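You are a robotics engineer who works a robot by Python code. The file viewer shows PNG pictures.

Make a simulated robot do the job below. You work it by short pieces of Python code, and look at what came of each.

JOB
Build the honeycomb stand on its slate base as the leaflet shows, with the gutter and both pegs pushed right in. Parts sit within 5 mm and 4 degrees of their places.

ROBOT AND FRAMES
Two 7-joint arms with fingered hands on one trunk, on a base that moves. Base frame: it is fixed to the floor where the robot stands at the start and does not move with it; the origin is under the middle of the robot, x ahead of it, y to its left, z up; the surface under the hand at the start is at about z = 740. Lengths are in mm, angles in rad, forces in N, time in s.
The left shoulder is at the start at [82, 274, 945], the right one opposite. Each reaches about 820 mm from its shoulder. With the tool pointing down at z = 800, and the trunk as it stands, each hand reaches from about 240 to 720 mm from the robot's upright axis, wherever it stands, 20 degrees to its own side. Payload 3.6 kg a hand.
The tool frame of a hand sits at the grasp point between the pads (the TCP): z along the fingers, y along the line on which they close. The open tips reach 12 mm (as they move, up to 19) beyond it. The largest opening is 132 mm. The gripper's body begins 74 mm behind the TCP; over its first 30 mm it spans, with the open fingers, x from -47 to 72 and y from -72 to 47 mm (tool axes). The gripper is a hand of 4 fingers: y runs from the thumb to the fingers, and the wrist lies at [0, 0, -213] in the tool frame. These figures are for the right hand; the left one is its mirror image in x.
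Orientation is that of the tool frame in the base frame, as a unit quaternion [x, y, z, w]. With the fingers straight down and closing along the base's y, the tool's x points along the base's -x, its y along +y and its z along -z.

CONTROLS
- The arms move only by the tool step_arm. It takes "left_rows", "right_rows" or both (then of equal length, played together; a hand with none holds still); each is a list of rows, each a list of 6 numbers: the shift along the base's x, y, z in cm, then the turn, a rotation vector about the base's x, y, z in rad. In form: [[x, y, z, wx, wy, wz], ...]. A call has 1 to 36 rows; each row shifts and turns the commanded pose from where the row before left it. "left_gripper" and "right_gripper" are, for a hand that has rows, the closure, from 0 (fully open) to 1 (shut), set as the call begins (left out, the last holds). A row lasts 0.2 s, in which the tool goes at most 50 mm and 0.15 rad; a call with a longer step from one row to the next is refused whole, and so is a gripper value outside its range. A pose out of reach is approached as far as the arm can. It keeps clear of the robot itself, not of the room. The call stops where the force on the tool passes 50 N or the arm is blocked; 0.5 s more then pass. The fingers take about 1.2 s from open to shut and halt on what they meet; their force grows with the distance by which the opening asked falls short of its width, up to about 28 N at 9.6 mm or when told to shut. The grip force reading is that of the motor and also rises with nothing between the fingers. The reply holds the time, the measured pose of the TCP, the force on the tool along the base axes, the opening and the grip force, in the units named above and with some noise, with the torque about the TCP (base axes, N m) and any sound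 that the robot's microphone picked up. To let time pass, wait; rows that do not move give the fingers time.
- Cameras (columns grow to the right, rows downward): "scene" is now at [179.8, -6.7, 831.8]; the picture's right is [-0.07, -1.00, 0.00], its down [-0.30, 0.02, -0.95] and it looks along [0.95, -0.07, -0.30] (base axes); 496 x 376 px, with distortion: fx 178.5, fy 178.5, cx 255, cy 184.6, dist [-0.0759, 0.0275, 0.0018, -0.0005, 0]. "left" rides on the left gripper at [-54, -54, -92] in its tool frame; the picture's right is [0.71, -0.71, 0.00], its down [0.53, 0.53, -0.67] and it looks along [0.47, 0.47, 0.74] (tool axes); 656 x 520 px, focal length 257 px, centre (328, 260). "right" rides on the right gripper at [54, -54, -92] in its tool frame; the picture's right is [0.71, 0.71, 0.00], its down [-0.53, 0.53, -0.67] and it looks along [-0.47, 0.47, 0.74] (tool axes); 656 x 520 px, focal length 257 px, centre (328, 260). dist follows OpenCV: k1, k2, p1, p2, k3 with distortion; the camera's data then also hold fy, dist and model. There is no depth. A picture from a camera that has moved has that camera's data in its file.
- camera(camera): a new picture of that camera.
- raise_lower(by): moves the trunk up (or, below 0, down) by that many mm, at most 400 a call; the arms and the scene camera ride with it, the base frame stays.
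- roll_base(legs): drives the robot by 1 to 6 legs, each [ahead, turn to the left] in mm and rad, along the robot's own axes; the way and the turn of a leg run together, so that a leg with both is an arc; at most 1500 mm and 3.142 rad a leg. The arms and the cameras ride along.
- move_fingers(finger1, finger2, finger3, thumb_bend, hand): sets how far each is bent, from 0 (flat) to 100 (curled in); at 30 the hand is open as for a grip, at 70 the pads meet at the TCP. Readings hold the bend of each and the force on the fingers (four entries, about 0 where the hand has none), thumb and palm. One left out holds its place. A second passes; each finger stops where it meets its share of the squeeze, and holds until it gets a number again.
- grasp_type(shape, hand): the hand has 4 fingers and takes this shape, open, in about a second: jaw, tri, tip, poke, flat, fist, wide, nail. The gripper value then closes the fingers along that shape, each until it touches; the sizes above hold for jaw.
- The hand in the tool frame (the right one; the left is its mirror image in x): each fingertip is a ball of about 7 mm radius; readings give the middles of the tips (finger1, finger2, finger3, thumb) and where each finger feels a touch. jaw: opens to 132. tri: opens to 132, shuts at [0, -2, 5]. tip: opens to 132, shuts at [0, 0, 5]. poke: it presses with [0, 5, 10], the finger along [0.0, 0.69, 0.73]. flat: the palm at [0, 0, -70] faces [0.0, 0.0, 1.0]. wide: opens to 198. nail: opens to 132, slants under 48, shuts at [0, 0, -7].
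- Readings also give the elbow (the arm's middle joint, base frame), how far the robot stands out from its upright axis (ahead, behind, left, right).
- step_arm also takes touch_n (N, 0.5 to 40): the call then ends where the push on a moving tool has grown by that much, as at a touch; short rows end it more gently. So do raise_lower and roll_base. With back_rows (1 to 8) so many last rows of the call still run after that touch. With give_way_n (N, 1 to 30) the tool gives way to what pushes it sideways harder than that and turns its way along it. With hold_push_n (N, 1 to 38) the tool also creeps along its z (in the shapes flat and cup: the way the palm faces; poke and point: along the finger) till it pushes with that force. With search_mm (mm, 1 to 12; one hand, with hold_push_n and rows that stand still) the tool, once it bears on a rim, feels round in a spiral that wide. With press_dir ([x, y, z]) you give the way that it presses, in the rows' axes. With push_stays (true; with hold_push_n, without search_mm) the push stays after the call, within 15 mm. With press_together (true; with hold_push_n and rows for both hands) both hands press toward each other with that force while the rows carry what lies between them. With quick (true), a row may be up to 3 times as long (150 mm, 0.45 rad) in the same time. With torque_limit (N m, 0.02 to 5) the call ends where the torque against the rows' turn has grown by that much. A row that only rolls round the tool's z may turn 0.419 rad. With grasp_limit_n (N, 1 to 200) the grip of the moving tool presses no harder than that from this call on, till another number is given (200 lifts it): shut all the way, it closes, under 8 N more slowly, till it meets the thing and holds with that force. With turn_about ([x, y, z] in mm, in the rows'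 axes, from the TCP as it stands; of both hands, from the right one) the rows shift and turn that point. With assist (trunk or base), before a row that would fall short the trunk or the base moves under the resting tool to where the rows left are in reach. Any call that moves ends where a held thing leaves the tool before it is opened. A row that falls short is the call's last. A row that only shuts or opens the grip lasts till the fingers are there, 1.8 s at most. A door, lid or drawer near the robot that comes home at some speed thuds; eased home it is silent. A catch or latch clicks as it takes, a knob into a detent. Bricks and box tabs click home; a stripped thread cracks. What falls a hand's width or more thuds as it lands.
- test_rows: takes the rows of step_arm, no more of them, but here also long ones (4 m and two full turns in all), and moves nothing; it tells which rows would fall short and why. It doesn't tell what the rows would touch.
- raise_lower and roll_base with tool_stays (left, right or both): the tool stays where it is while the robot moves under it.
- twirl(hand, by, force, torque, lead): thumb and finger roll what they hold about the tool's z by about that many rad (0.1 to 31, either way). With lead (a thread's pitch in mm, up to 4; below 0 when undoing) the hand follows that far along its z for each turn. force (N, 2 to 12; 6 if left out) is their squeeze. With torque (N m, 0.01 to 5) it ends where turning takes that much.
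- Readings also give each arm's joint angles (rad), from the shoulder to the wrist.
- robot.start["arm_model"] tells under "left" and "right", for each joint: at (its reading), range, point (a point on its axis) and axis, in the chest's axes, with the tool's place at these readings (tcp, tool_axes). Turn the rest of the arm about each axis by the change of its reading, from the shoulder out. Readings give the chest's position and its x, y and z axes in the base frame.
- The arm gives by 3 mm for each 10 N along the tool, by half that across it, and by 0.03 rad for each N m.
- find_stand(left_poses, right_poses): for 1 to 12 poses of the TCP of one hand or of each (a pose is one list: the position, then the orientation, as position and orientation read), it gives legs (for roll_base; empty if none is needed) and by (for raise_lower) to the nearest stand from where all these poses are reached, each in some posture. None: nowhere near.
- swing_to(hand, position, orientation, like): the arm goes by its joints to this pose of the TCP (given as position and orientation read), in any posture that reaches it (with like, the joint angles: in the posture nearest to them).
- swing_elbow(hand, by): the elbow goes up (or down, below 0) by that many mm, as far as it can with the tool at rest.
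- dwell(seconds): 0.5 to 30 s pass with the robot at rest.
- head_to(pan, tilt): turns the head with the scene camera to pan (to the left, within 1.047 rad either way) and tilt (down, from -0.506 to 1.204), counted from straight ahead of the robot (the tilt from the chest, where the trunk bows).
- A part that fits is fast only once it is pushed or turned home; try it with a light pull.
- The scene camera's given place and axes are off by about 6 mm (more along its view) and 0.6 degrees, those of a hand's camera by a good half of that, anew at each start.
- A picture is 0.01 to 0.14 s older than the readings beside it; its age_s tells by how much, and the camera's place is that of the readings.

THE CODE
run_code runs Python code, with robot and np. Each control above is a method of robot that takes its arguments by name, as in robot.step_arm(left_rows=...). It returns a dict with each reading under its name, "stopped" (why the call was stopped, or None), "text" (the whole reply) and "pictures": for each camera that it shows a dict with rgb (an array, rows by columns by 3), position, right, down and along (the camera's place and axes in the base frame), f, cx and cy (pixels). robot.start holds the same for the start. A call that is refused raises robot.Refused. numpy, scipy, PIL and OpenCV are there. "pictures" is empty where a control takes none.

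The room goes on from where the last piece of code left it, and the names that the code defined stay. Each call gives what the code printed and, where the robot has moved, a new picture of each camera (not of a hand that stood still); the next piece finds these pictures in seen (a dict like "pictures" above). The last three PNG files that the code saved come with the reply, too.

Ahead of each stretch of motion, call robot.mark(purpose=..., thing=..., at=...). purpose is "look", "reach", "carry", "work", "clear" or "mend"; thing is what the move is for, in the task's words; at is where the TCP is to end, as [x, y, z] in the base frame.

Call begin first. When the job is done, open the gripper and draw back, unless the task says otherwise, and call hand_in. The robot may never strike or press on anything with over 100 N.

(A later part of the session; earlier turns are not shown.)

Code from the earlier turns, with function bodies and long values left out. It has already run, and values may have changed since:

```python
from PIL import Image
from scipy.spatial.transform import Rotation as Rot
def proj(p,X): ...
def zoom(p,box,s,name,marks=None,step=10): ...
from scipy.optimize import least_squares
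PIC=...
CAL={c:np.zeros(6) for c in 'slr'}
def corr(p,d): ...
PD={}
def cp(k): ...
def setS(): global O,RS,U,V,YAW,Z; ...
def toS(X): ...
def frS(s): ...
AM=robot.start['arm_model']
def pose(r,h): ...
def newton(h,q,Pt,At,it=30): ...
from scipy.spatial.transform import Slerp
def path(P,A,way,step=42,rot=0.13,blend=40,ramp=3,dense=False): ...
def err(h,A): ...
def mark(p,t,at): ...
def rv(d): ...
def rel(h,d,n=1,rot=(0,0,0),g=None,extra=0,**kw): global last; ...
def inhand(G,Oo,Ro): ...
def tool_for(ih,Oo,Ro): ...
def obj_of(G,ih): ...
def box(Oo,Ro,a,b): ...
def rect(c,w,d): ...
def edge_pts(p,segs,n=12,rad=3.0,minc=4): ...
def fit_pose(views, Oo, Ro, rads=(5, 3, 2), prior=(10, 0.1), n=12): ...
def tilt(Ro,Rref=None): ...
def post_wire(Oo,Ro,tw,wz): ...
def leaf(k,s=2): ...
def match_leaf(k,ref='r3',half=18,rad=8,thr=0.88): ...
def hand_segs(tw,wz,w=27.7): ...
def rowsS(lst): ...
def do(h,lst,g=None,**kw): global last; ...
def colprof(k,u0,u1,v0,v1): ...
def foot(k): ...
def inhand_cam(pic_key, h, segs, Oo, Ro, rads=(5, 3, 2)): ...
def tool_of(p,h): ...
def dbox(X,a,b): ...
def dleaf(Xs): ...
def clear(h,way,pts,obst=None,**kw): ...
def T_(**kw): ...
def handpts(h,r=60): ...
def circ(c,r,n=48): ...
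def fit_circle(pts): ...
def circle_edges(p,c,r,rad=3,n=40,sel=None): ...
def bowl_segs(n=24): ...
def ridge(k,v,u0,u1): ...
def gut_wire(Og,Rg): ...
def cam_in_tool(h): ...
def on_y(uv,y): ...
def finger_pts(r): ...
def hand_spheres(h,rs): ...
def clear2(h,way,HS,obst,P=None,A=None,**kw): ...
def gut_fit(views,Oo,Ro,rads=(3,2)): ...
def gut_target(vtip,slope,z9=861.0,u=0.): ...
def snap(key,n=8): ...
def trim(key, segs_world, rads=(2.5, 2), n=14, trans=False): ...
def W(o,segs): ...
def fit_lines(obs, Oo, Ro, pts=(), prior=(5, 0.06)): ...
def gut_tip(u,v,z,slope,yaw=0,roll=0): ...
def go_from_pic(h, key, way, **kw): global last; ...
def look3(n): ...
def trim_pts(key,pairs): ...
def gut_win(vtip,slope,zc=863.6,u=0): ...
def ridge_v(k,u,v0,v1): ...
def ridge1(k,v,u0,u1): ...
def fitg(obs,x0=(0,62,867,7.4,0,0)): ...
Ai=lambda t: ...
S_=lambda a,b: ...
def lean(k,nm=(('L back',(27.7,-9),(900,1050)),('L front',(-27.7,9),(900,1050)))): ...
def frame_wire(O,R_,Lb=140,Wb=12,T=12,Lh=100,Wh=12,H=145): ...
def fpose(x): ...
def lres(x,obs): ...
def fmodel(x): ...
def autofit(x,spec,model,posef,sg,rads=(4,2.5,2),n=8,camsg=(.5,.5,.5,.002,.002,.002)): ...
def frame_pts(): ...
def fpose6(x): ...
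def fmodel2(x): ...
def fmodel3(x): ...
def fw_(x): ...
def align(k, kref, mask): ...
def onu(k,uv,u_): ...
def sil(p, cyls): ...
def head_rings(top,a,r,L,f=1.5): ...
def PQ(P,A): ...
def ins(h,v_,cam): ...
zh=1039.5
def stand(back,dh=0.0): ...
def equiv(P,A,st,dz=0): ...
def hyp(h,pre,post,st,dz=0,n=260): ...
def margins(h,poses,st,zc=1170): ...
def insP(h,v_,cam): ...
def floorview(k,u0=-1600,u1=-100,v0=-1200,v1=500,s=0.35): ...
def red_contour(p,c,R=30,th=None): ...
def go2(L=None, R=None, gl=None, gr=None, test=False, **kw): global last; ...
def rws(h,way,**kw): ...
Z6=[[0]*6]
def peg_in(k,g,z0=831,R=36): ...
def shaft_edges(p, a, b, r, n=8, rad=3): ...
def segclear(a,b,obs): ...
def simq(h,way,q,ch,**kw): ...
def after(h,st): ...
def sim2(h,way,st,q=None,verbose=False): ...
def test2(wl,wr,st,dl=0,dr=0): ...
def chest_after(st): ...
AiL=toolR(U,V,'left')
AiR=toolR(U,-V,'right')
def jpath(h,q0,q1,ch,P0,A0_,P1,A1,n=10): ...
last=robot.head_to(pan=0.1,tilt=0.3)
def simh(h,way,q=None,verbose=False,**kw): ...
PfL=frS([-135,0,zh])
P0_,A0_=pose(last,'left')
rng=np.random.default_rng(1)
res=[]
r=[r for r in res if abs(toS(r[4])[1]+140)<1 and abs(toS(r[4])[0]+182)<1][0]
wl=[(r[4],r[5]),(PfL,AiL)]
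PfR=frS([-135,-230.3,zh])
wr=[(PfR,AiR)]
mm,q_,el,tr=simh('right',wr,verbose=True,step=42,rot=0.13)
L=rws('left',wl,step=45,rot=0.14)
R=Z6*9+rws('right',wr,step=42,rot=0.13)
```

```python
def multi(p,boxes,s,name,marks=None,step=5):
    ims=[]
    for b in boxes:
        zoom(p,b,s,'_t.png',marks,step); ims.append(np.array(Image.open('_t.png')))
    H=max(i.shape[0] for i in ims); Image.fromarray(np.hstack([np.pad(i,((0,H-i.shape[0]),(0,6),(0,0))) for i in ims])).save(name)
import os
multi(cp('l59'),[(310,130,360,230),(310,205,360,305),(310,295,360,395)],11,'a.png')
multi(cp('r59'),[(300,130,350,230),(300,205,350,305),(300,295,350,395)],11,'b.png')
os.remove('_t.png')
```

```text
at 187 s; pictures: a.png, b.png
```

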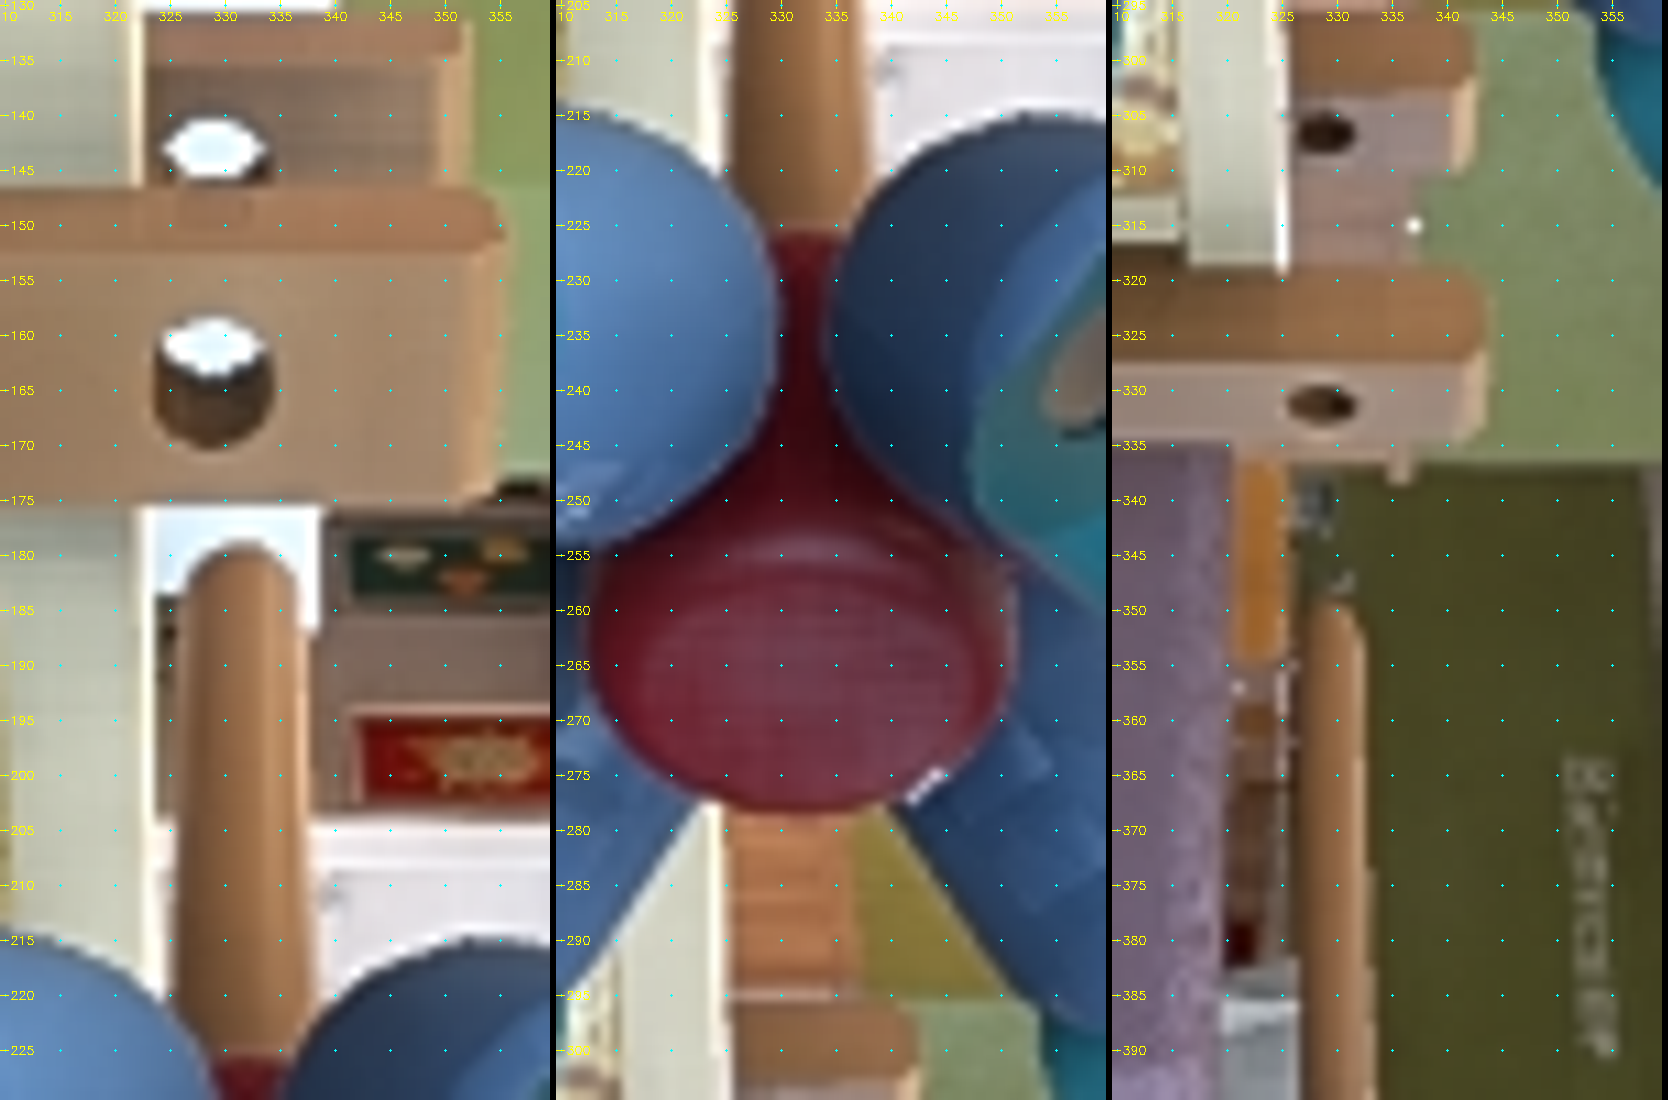

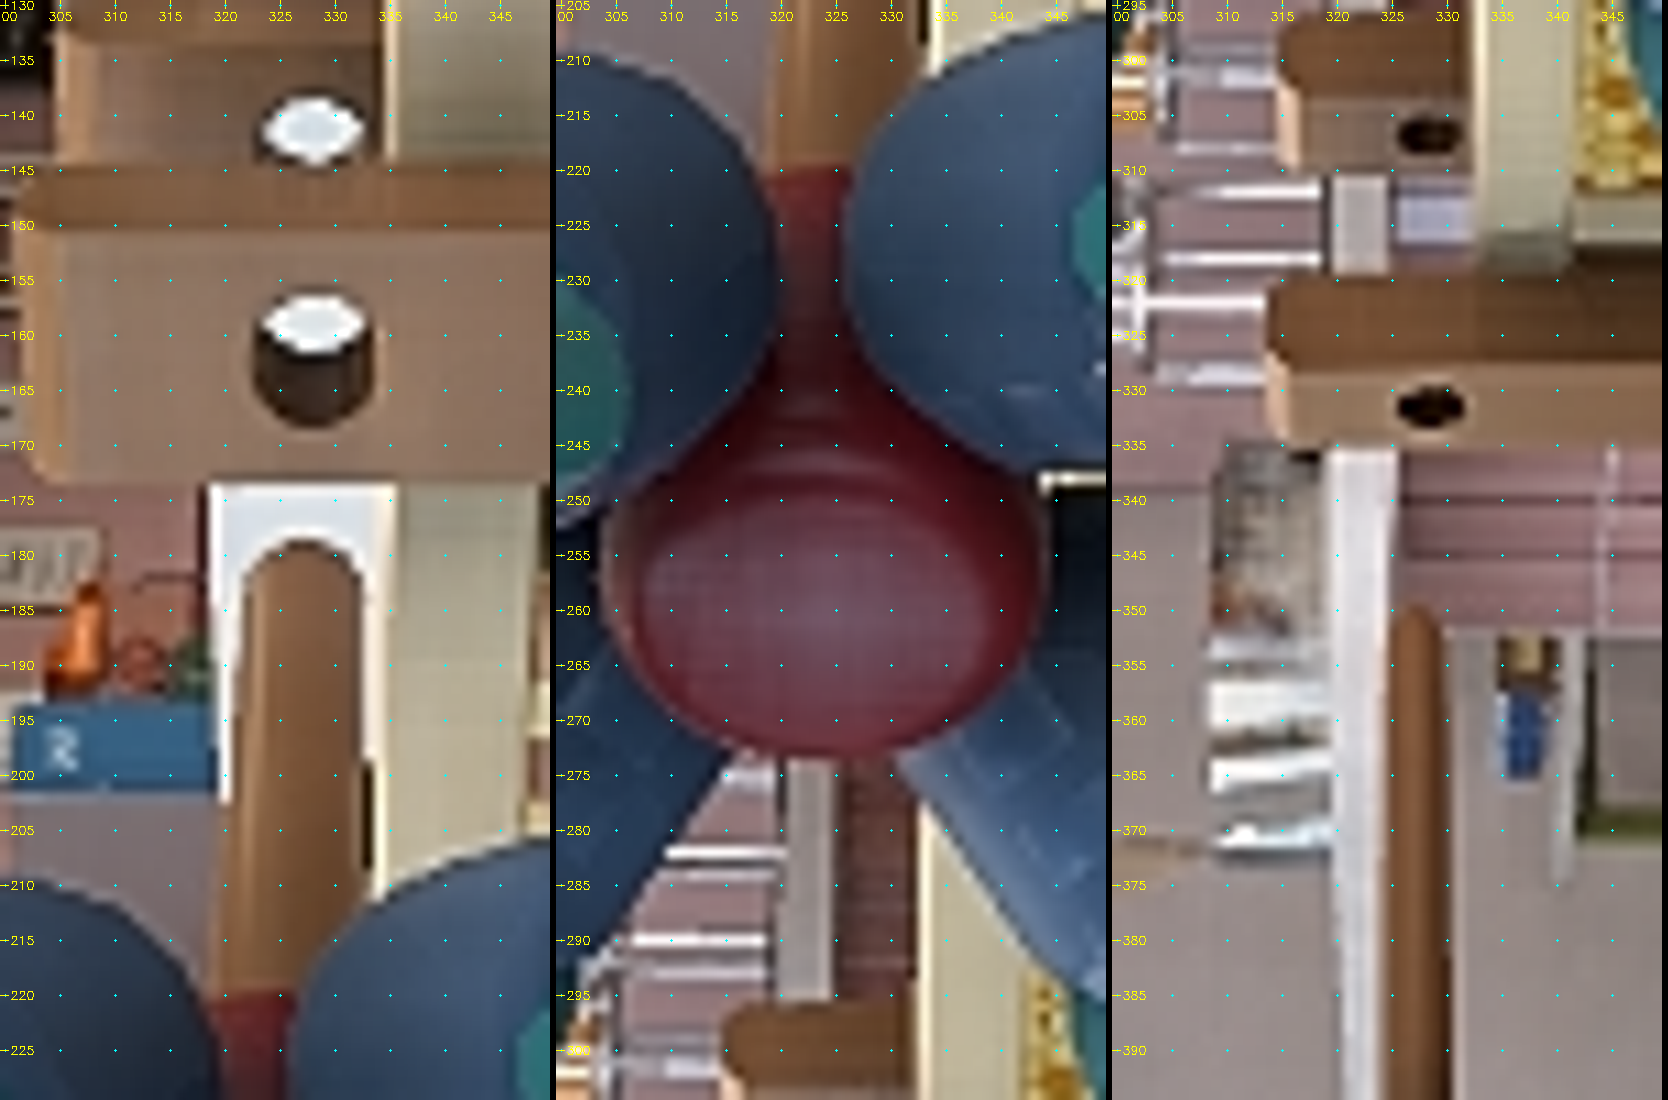

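```python
LP=78.3
def peg_geo(y):
    tip=frS(y[:3]); a=RS@np.array([1,y[3],y[4]]); a/=np.linalg.norm(a); return tip,a
def pegfeat(p,tip,a,kind,arg=None):
    if kind=='tiprow': return sil(p,[(tip,a,2.3),(tip-a*2.0,a,3.9)])[:,1].min()
    if kind=='col':
        q=proj(p,[tip,tip-a*58]); return q[0,0]+(q[1,0]-q[0,0])*(arg-q[0,1])/(q[1,1]-q[0,1])
    S=sil(p,head_rings(tip-a*LP,-a,8.6,20.4,2.0))
    if kind=='headcol': return (S[:,0].min()+S[:,0].max())/2
    if kind=='headw': return S[:,0].max()-S[:,0].min()
    if kind=='headbot': return S[:,1].max()
    if kind=='headtop': return S[:,1].min()
def fitpegs(kl,kr,pts,feats,y0):
    def f(x):
        c={kl:corr(PIC[kl],CAL['l']+x[0:6]),kr:corr(PIC[kr],CAL['r']+x[6:12])}; hv=x[12:14]; r=[]
        for k,(u_,s_),uv,w in pts: r+=list((proj(c[k],frS([u_,hv[s_],zh]))[0]-uv)*w/0.25)
        for k,s_,kind,arg,val,w in feats: r.append((pegfeat(c[k],*peg_geo(x[14+5*s_:19+5*s_]),kind,arg)-val)*w/0.25)
        sg=np.array([2,2,2,.003,.003,.003])
        return np.r_[r,x[0:6]/sg,x[6:12]/sg,(hv-[0,-230.3])/0.7,(x[14:]-y0)/np.tile([5,5,5,.1,.1],2)]
    s=least_squares(f,np.r_[np.zeros(12),0,-230.3,y0],x_scale=np.r_[[1,1,1,.003,.003,.003]*2,1,1,[1,1,1,.02,.02]*2]); x=s.x
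    PD[kl]=x[:6];PD[kr]=x[6:12]; n=2*len(pts)+len(feats); sd=np.sqrt(np.diag(np.linalg.inv(s.jac.T@s.jac)))
    print('res',np.round(s.fun[:n]*.25,1)); print('cams',np.round(x[:3],1),np.round(np.degrees(x[3:6]),2),np.round(x[6:9],1),np.round(np.degrees(x[9:12]),2),'holes v',np.round(x[12:14],2))
    for s_,nm in enumerate(('L','R')):
        y=x[14+5*s_:19+5*s_]; print(nm,'tip rel hole',np.round(y[:3]-[-27.7,x[12+s_],zh],2),'yaw,pitch deg',np.round(np.degrees(y[3:]),2),'sd',np.round(sd[14+5*s_:17+5*s_],2),np.round(np.degrees(sd[17+5*s_:19+5*s_]),2))
    return x
pts=[('l59',(-27.7,0),(328.9,164.3),1),('l59',(14,0),(329,145.3),.6),('l59',(-27.7,1),(328.7,331.2),1),('l59',(14,1),(328.9,306.8),1),
     ('r59',(-27.7,1),(328.0,162.3),1),('r59',(14,1),(328,143.4),.6),('r59',(-27.7,0),(328.5,331.4),1),('r59',(14,0),(328.4,306.8),1)]
feats=[('l59',0,'tiprow',None,178.7,1),('l59',0,'col',185,331.4,1),('l59',0,'col',215,331.5,1),('l59',0,'headcol',None,331.8,1),('l59',0,'headbot',None,278.5,1),('l59',0,'headtop',None,225.6,.7),('l59',0,'headw',None,39,.7),
       ('r59',0,'tiprow',None,349.4,1),('r59',0,'col',355,327.1,1),('r59',0,'col',392,327.3,1),
       ('r59',1,'tiprow',None,178.5,1),('r59',1,'col',185,327.1,1),('r59',1,'col',210,326.1,1),('r59',1,'headcol',None,323.9,1),('r59',1,'headbot',None,273.5,1),('r59',1,'headtop',None,219.7,.7),('r59',1,'headw',None,40.8,.7),
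       ('l59',1,'tiprow',None,349.2,1),('l59',1,'col',355,329.8,1),('l59',1,'col',392,330.2,1)]
xp=fitpegs('l59','r59',pts,feats,np.array([-61,0,zh,0,0,-61,-230.3,zh,0,0]))
def toolc(k,h):
    # tool pose from the corrected camera
    p=corr(PIC[k],PD.get(k,np.zeros(6))); return tool_of(p,h)
for s_,(k,h) in enumerate((('l59','left'),('r59','right'))):
    Pt,At=toolc(k,h); tip,a=peg_geo(xp[14+5*s_:19+5*s_]); print(h,toS(Pt),'tip in tool',At.T@(tip-Pt),'head mid',At.T@(tip-a*(LP-10.2)-Pt))
```

```text
res [ 0.  -0.   0.  -0.3  0.2  0.3  0.1 -0.5  0.1 -0.1  0.  -0.2 -0.   0.3 -0.  -0.4  0.1  0.   0.  -0.  -0.3  0.3 -0.7  0.4  0.1 -0.   0.1 -0.1 -0.1  0.  -0.3
  0.3 -0.9  0.4 -0.3 -0. ]
cams [ 1.4 -1.   5.5] [-0.33  0.06  0.12] [-1.5 -1.8  6.4] [-0.43  0.02  0.02] holes v [  -1.73 -228.6 ]
L tip rel hole [-27.74  -1.21   1.72] yaw,pitch deg [1.55 0.14] sd [0.36 0.62 0.2 ] [0.33 0.19]
R tip rel hole [-28.53   2.55   0.75] yaw,pitch deg [ 1.62 -1.01] sd [0.36 0.62 0.2 ] [0.3  0.19]
left [-130.5   -3.  1040.9] tip in tool [ 0.17 -0.79 75.06] head mid [1.37 1.11 6.99]
right [-128.34 -226.13 1041.51] tip in tool [ 1.03  0.61 72.12] head mid [ 1.36 -1.29  4.04]
at 187 s; pictures: none, as the robot has not moved
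```

```python
PD['l59']=np.zeros(6);PD['r59']=np.zeros(6)
O0=frS([0,0,0])
standw=box(O0,RS,(-75,-350.5,741),(75,49.5,772.25))+sum([box(frS([0,v_,0]),RS,(-27.7,-9,774.8),(27.7,9,1059)) for v_ in (0,-230.3)],[])+box(frS([0,-115.3,0]),RS,(-13,-140,1022.5),(13,140,1034))
def dens(ws,n=12): return [np.vstack([np.linspace(w[i],w[i+1],n) for i in range(len(w)-1)]) for w in ws]
zoom(cp('l59'),(0,50,400,420),3,'a.png',standw,step=40)
zoom(cp('r59'),(280,30,656,420),3,'b.png',standw,step=40)
zoom(cp('s59'),(120,130,430,300),5,'c.png',dens(standw+box(O0,RS,(-74.5,-444.5,741),(105,-384,777))),step=20)
```

```text
at 187 s; pictures: a.png, b.png, c.png
```

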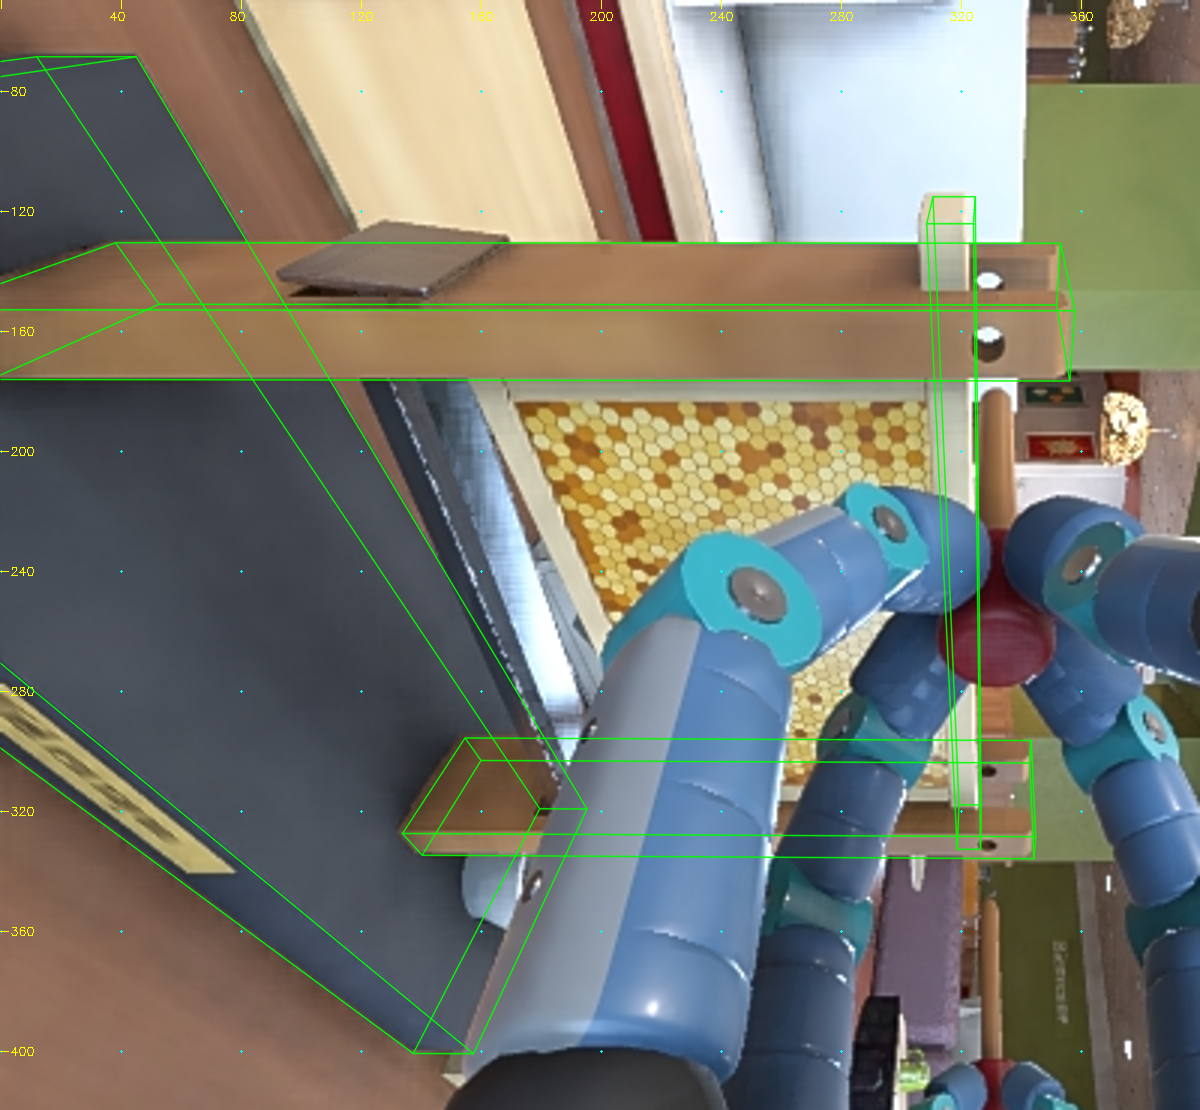

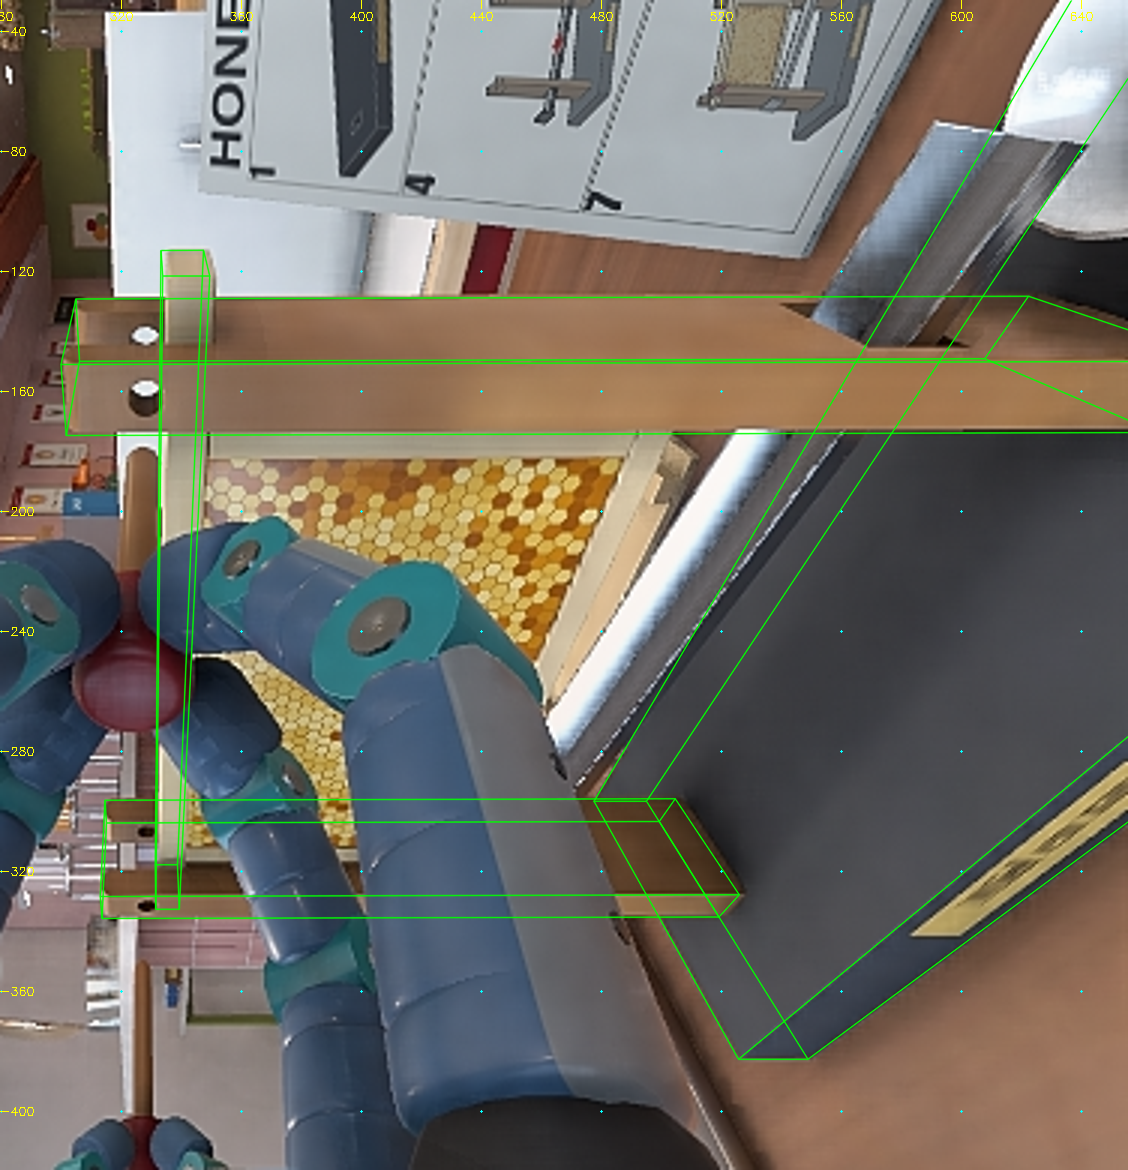

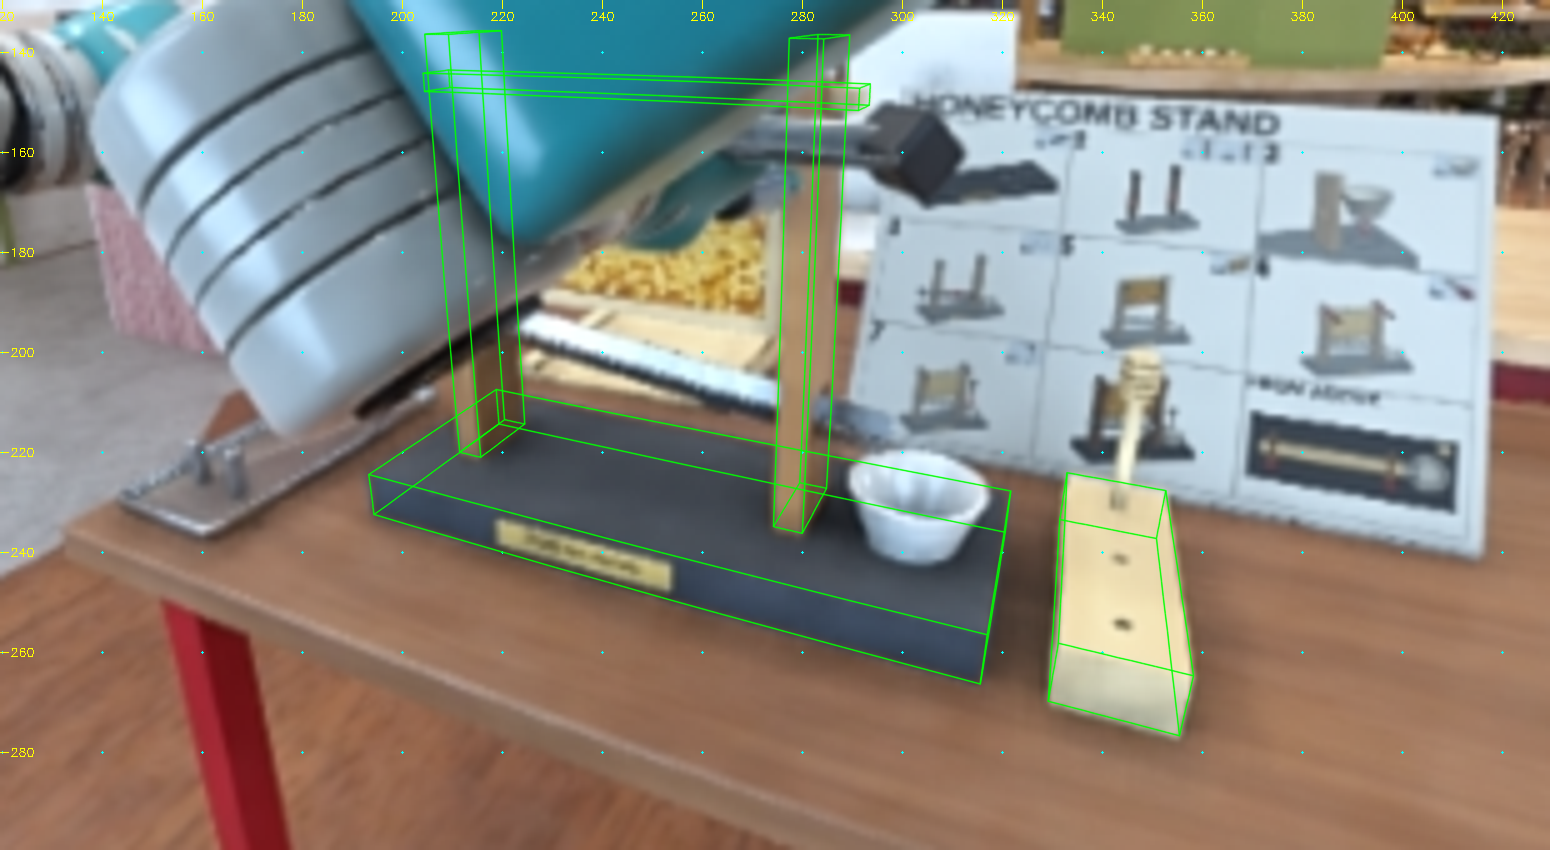

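```python
def stand_segs(h):
    vn,vf,s=(0,-230.3,1) if h=='left' else (-230.3,0,-1)
    sg=[S_((-27.7,vn+9*s,800),(-27.7,vn+9*s,1015)),S_((-27.7,vn-9*s,800),(-27.7,vn-9*s,1015)),S_((27.7,vn+9*s,910),(27.7,vn+9*s,1015)),S_((-27.7,vf-9*s,778),(-27.7,vf-9*s,850)),S_((-27.7,vf+9*s,778),(-27.7,vf+9*s,850))]
    if h=='left': sg+=[S_((-75,-150,741),(-75,-340,741)),S_((-75,-350.5,743),(-75,-350.5,771)),S_((75,45,772.25),(75,0,772.25))]
    else: sg+=[S_((-75,-120,741),(-75,45,741)),S_((-75,49.5,743),(-75,49.5,771)),S_((-70,49.5,772.25),(-30,49.5,772.25))]
    return sg
def fitpegs(kl,kr,pts,feats,y0,edges=True):
    E={}
    for k,h in ((kl,'left'),(kr,'right')):
        sg=stand_segs(h); e=edge_pts(cp(k),sg,5,3); E[k]=(np.array([sg[si][0]+(sg[si][1]-sg[si][0])*t for si,t,_,_ in e]),np.array([k_[2] for k_ in e]),np.array([k_[3] for k_ in e]))
    def f(x):
        c={kl:corr(PIC[kl],CAL['l']+x[0:6]),kr:corr(PIC[kr],CAL['r']+x[6:12])}; hv=x[12:14]; r=[]
        for k,(u_,s_),uv,w in pts: r+=list((proj(c[k],frS([u_ if u_<0 else x[24],hv[s_],x[25]]))[0]-uv)*w/0.25)
        for k,s_,kind,arg,val,w in feats: r.append((pegfeat(c[k],*peg_geo(x[14+5*s_:19+5*s_]),kind,arg)-val)*w/0.25)
        sg=np.array([1,1,1,.003,.003,.003]); re=np.concatenate([((proj(c[k],M)-q)*nn).sum(1) for k,(M,q,nn) in E.items()]); re=re/np.sqrt(1+re**2)/0.9
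        return np.r_[r,x[0:6]/sg,x[6:12]/sg,(hv-[0,-230.3])/0.7,(x[14:24]-y0)/np.tile([5,5,5,.1,.1],2),(x[24]-14.5)/2,(x[25]-zh)/1.5,re]
    s=least_squares(f,np.r_[np.zeros(12),0,-230.3,y0,14.5,zh],x_scale=np.r_[[1,1,1,.003,.003,.003]*2,1,1,[1,1,1,.02,.02]*2,1,1]); x=s.x
    PD[kl]=x[:6];PD[kr]=x[6:12]; n=2*len(pts)+len(feats); sd=np.sqrt(np.diag(np.linalg.inv(s.jac.T@s.jac)))
    print('res',np.round(s.fun[:n]*.25,1)); print('cams',np.round(x[:3],1),np.round(np.degrees(x[3:6]),2),np.round(x[6:9],1),np.round(np.degrees(x[9:12]),2),'holes v',np.round(x[12:14],2),'slot',round(x[24],2),'zh',round(x[25],2))
    for s_,nm in enumerate(('L','R')):
        y=x[14+5*s_:19+5*s_]; print(nm,'tip rel hole',np.round(y[:3]-[-27.7,x[12+s_],x[25]],2),'yaw,pitch deg',np.round(np.degrees(y[3:]),2),'sd',np.round(sd[14+5*s_:17+5*s_],2),np.round(np.degrees(sd[17+5*s_:19+5*s_]),2))
    for s_,(k,h) in enumerate(((kl,'left'),(kr,'right'))):
        Pt,At=toolc(k,h); tip,a=peg_geo(x[14+5*s_:19+5*s_]); print(h,toS(Pt),'tip in tool',At.T@(tip-Pt),'head mid',At.T@(tip-a*(LP-10.2)-Pt))
    return x
xp=fitpegs('l59','r59',pts,feats,np.array([-61,0,zh,0,0,-61,-230.3,zh,0,0]))
```

```text
res [ 0.  -0.1  0.1 -0.   0.2 -0.2  0.1 -0.1  0.2 -0.2  0.   0.1 -0.1 -0.1 -0.1  0.1  0.2 -0.   0.  -0.  -0.6  0.6 -1.   0.6  0.  -0.1  0.1 -0.1 -0.1  0.  -0.5
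  0.5 -1.2  0.7 -0.2 -0. ]
cams [-0.2 -1.1  3. ] [-0.46 -0.03  0.04] [ 0.2 -2.2  3.3] [-0.49  0.07  0.03] holes v [  -1.19 -230.  ] slot 12.85 zh 1037.55
L tip rel hole [-28.76  -0.87   1.76] yaw,pitch deg [1.77 0.02] sd [0.34 0.46 0.47] [0.32 0.17]
R tip rel hole [-29.66   2.21   0.84] yaw,pitch deg [ 1.33 -1.07] sd [0.34 0.35 0.49] [0.29 0.16]
left [-132.47   -1.51 1039.14] tip in tool [ 0.48 -0.48 76.01] head mid [1.98 1.7  7.96]
right [-130.53 -228.43 1039.7 ] tip in tool [ 0.69  0.95 73.18] head mid [ 0.71 -0.66  5.1 ]
at 187 s; pictures: none, as the robot has not moved
```

```python
zoom(cp('l59'),(305,340,355,430),12,'_a.png',None,5); zoom(cp('r59'),(300,340,350,430),12,'_b.png',None,5)
Image.fromarray(np.hstack([np.array(Image.open('_a.png')),np.array(Image.open('_b.png'))])).save('a.png'); os.remove('_a.png'); os.remove('_b.png')
print(np.round(CAL['l'],4),np.round(CAL['r'],4))
```

```text
[-1.46 -5.02  3.79 -0.01 -0.    0.  ] [ 1.68 -2.76  3.25 -0.    0.    0.  ]
at 187 s; pictures: a.png
```

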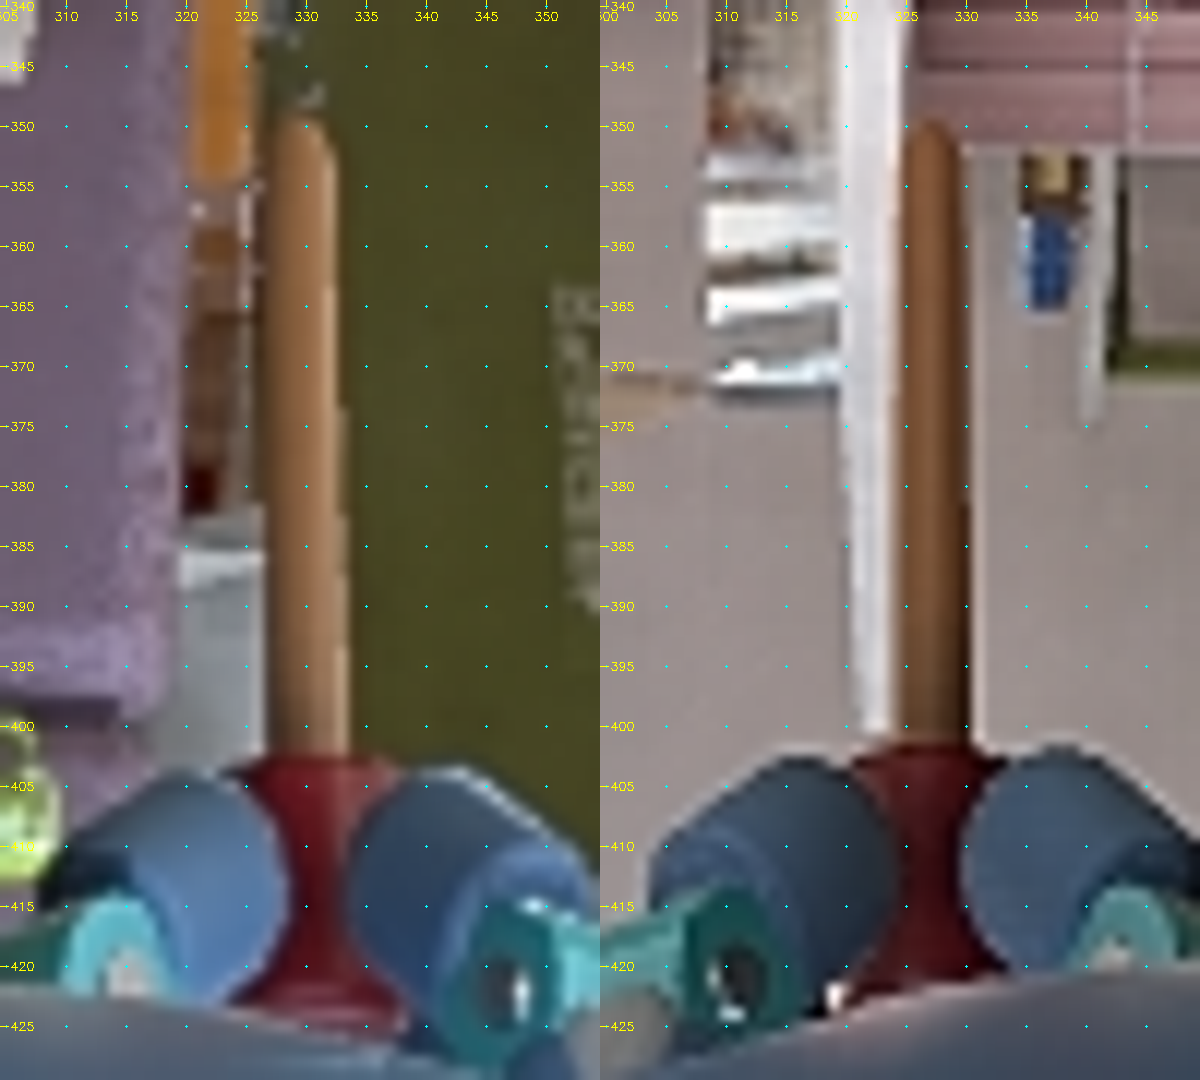

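```python
PS=np.array([85,8.8,20.6,2.3,2.5])  # length, head radius, head length, end radius, chamfer length
def pegfeat(p,tip,a,kind,arg=None,ps=None):
    LP,hr,hl,er,cl=PS if ps is None else ps
    if kind=='tiprow': return sil(p,[(tip,a,er),(tip-a*cl,a,3.95)])[:,1].min()
    if kind=='col':
        q=proj(p,[tip,tip-a*58]); return q[0,0]+(q[1,0]-q[0,0])*(arg-q[0,1])/(q[1,1]-q[0,1])
    S=sil(p,head_rings(tip-a*LP,-a,hr,hl,1.8))
    if kind=='headcol': return (S[:,0].min()+S[:,0].max())/2
    if kind=='headw': return S[:,0].max()-S[:,0].min()
    if kind=='headbot': return S[:,1].max()
    if kind=='headtop': return S[:,1].min()
def fitpegs(kl,kr,pts,feats,y0,pssg=(5,.4,.7,.3,.5),ysg=(5,5,5,.1,.1),hs=(0,-230.3,14,zh)):
    E={}
    for k,h in ((kl,'left'),(kr,'right')):
        PD[k]=np.zeros(6); sg=stand_segs(h); e=edge_pts(cp(k),sg,5,3); E[k]=(np.array([sg[si][0]+(sg[si][1]-sg[si][0])*t for si,t,_,_ in e]),np.array([k_[2] for k_ in e]),np.array([k_[3] for k_ in e]))
    def f(x):
        c={kl:corr(PIC[kl],CAL['l']+x[0:6]),kr:corr(PIC[kr],CAL['r']+x[6:12])}; hv=x[12:14]; r=[]
        for k,(u_,s_),uv,w in pts: r+=list((proj(c[k],frS([u_ if u_<0 else x[24],hv[s_],x[25]]))[0]-uv)*w/0.25)
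        for k,s_,kind,arg,val,w in feats: r.append((pegfeat(c[k],*peg_geo(x[14+5*s_:19+5*s_]),kind,arg,x[26:31])-val)*w/0.25)
        sg=np.array([1,1,1,.003,.003,.003]); re=np.concatenate([((proj(c[k],M)-q)*nn).sum(1) for k,(M,q,nn) in E.items()]); re=re/np.sqrt(1+re**2)/0.9
        return np.r_[r,x[0:6]/sg,x[6:12]/sg,(hv-hs[:2])/0.7,(x[14:24]-y0)/np.tile(ysg,2),(x[24]-hs[2])/2,(x[25]-hs[3])/1.5,(x[26:31]-PS)/pssg,re]
    s=least_squares(f,np.r_[np.zeros(12),hs[:2],y0,hs[2:],PS],x_scale=np.r_[[1,1,1,.003,.003,.003]*2,1,1,[1,1,1,.02,.02]*2,1,1,[1]*5]); x=s.x
    PD[kl]=x[:6];PD[kr]=x[6:12]; n=2*len(pts)+len(feats); sd=np.sqrt(np.diag(np.linalg.inv(s.jac.T@s.jac)))
    print('res',np.round(s.fun[:n]*.25,1)); print('cams',np.round(x[:3],1),np.round(np.degrees(x[3:6]),2),np.round(x[6:9],1),np.round(np.degrees(x[9:12]),2),'holes v',np.round(x[12:14],2),'slot',round(x[24],2),'zh',round(x[25],2),'PS',np.round(x[26:31],2))
    for s_,nm in enumerate(('L','R')):
        y=x[14+5*s_:19+5*s_]; print(nm,'tip rel hole',np.round(y[:3]-[-27.7,x[12+s_],x[25]],2),'yaw,pitch deg',np.round(np.degrees(y[3:]),2),'sd',np.round(sd[14+5*s_:17+5*s_],2),np.round(np.degrees(sd[17+5*s_:19+5*s_]),2))
    for s_,(k,h) in enumerate(((kl,'left'),(kr,'right'))):
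        Pt,At=toolc(k,h); tip,a=peg_geo(x[14+5*s_:19+5*s_]); print(h,toS(Pt),'tip in tool',At.T@(tip-Pt),'head mid',At.T@(tip-a*(x[26]-10.2)-Pt))
    return x
feats2=feats+[('l59',1,'headtop',None,402.5,1),('r59',0,'headtop',None,401.6,1),('l59',1,'col',400,330.1,1),('r59',0,'col',400,327.2,1)]
xp=fitpegs('l59','r59',pts,feats2,np.array([-56,0,zh,0,0,-56,-230.3,zh,0,0]))
```

```text
res [ 0.1  0.   0.1  0.1  0.2  0.1  0.1 -0.2  0.2 -0.1  0.1  0.2  0.   0.2  0.1  0.  -0.   0.   0.  -0.  -0.   0.   0.1  0.   0.1 -0.1  0.  -0.1 -0.2  0.   0.
 -0.1 -0.1 -0.  -0.3 -0.2  0.  -0.   0.   0. ]
cams [ 0.4  0.7 -0.8] [-0.    0.01  0.06] [-0.2 -0.   0.3] [-0.08 -0.03 -0.02] holes v [   0.13 -230.49] slot 14.06 zh 1038.37 PS [83.29  8.81 20.4   2.3   2.5 ]
L tip rel hole [-28.1   -1.39   1.75] yaw,pitch deg [-0.02  0.09] sd [0.36 0.36 0.42] [0.32 0.15]
R tip rel hole [-28.98   2.78   0.79] yaw,pitch deg [ 2.93 -0.86] sd [0.35 0.34 0.44] [0.31 0.15]
left [-135.9     0.49 1039.85] tip in tool [ 1.8   0.74 80.1 ] head mid [1.35 1.09 7.02]
right [-133.65 -229.46 1040.31] tip in tool [-0.49  2.11 76.97] head mid [ 1.43 -1.36  3.98]
at 187 s; pictures: none, as the robot has not moved
```

```python
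PS=xp[26:31].copy(); zh=xp[25]
def corr_rows(h,k,x,s_,gap,n=3,fr=1.0,dz=0.0):
    Pt,At=toolc(k,h); tip,a=peg_geo(x[14+5*s_:19+5*s_]); ax=np.cross(a,U)*fr; Rm=Rot.from_rotvec(ax).as_matrix()
    goal=frS([-27.7-gap,x[12+s_],x[25]+dz]); Pn=goal+Rm@(Pt-tip); d=Pn-Pt
    w=np.array([1,2,1.][:n]) if n==3 else np.ones(n); w=w/w.sum()
    print(h,'shift',np.round(d@RS,2),'rot',np.round(np.degrees(ax)@RS,2)); return [[float(t) for t in np.r_[d*w_/10,ax*w_]] for w_ in w]
L=corr_rows('left','l59',xp,0,3.5); R=corr_rows('right','r59',xp,1,3.5,fr=0.85)
go2(L,R,test=True)
mark('carry','pegs',frS([-111,0,zh]))
go2(L+Z6,R+Z6)
for c_ in 'lr': snap(c_+'60',6)
multi(cp('l60'),[(310,140,360,240),(310,205,360,305),(310,305,360,405)],11,'a.png')
multi(cp('r60'),[(300,140,350,240),(300,205,350,305),(300,305,350,405)],11,'b.png')
os.remove('_t.png')
```

```text
left shift [24.6   1.36 -1.62] rot [0.   0.09 0.02]
right shift [25.47  0.56 -1.77] rot [ 0.   -0.73 -2.49]
3 every row is in reach
t 188.6 stopped: None | S [-110.73    2.88 1036.9 ] F [-0.79 -0.12 -0.3 ] T [-0.03 -0.01 -0.01] w 12.9 gf 15.9
  q [1.283, 1.129, -1.625, 1.831, -0.628, -0.791, -0.103] elbowS [-543.  136. 1174.] ff [14.2, 15.3, 13.6, 0.1, 15.4, 0.0]
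  > left_touch: [[-7.9, 0.0, 4.4], [-0.2, 10.3, 4.4], [10.2, 0.6, 4.6], [-0.8, -8.3, 4.8]]
  > right_touch: [[7.9, 0.5, 4.6], [-0.3, 9.9, 4.9], [-9.1, 0.2, 4.0], [-0.1, -7.1, 4.3]]
t 188.6 stopped: None | S [-110.12 -229.84 1036.8 ] F [0.49 0.07 0.8 ] T [ 0.   -0.01  0.01] w 14.0 gf 15.8
  q [1.751, 0.014, -1.866, 1.337, 0.435, -1.874, -0.164] elbowS [-273. -461. 1191.] ff [14.9, 15.2, 14.7, 0.0, 11.8, 0.0]
  > left_touch: [[-7.9, 0.0, 4.4], [-0.2, 10.3, 4.4], [10.2, 0.6, 4.6], [-0.8, -8.3, 4.8]]
  > right_touch: [[7.9, 0.5, 4.6], [-0.3, 9.9, 4.9], [-9.1, 0.2, 4.0], [-0.1, -7.1, 4.3]]
at 189 s; pictures: scene, right, left, a.png, b.png
```

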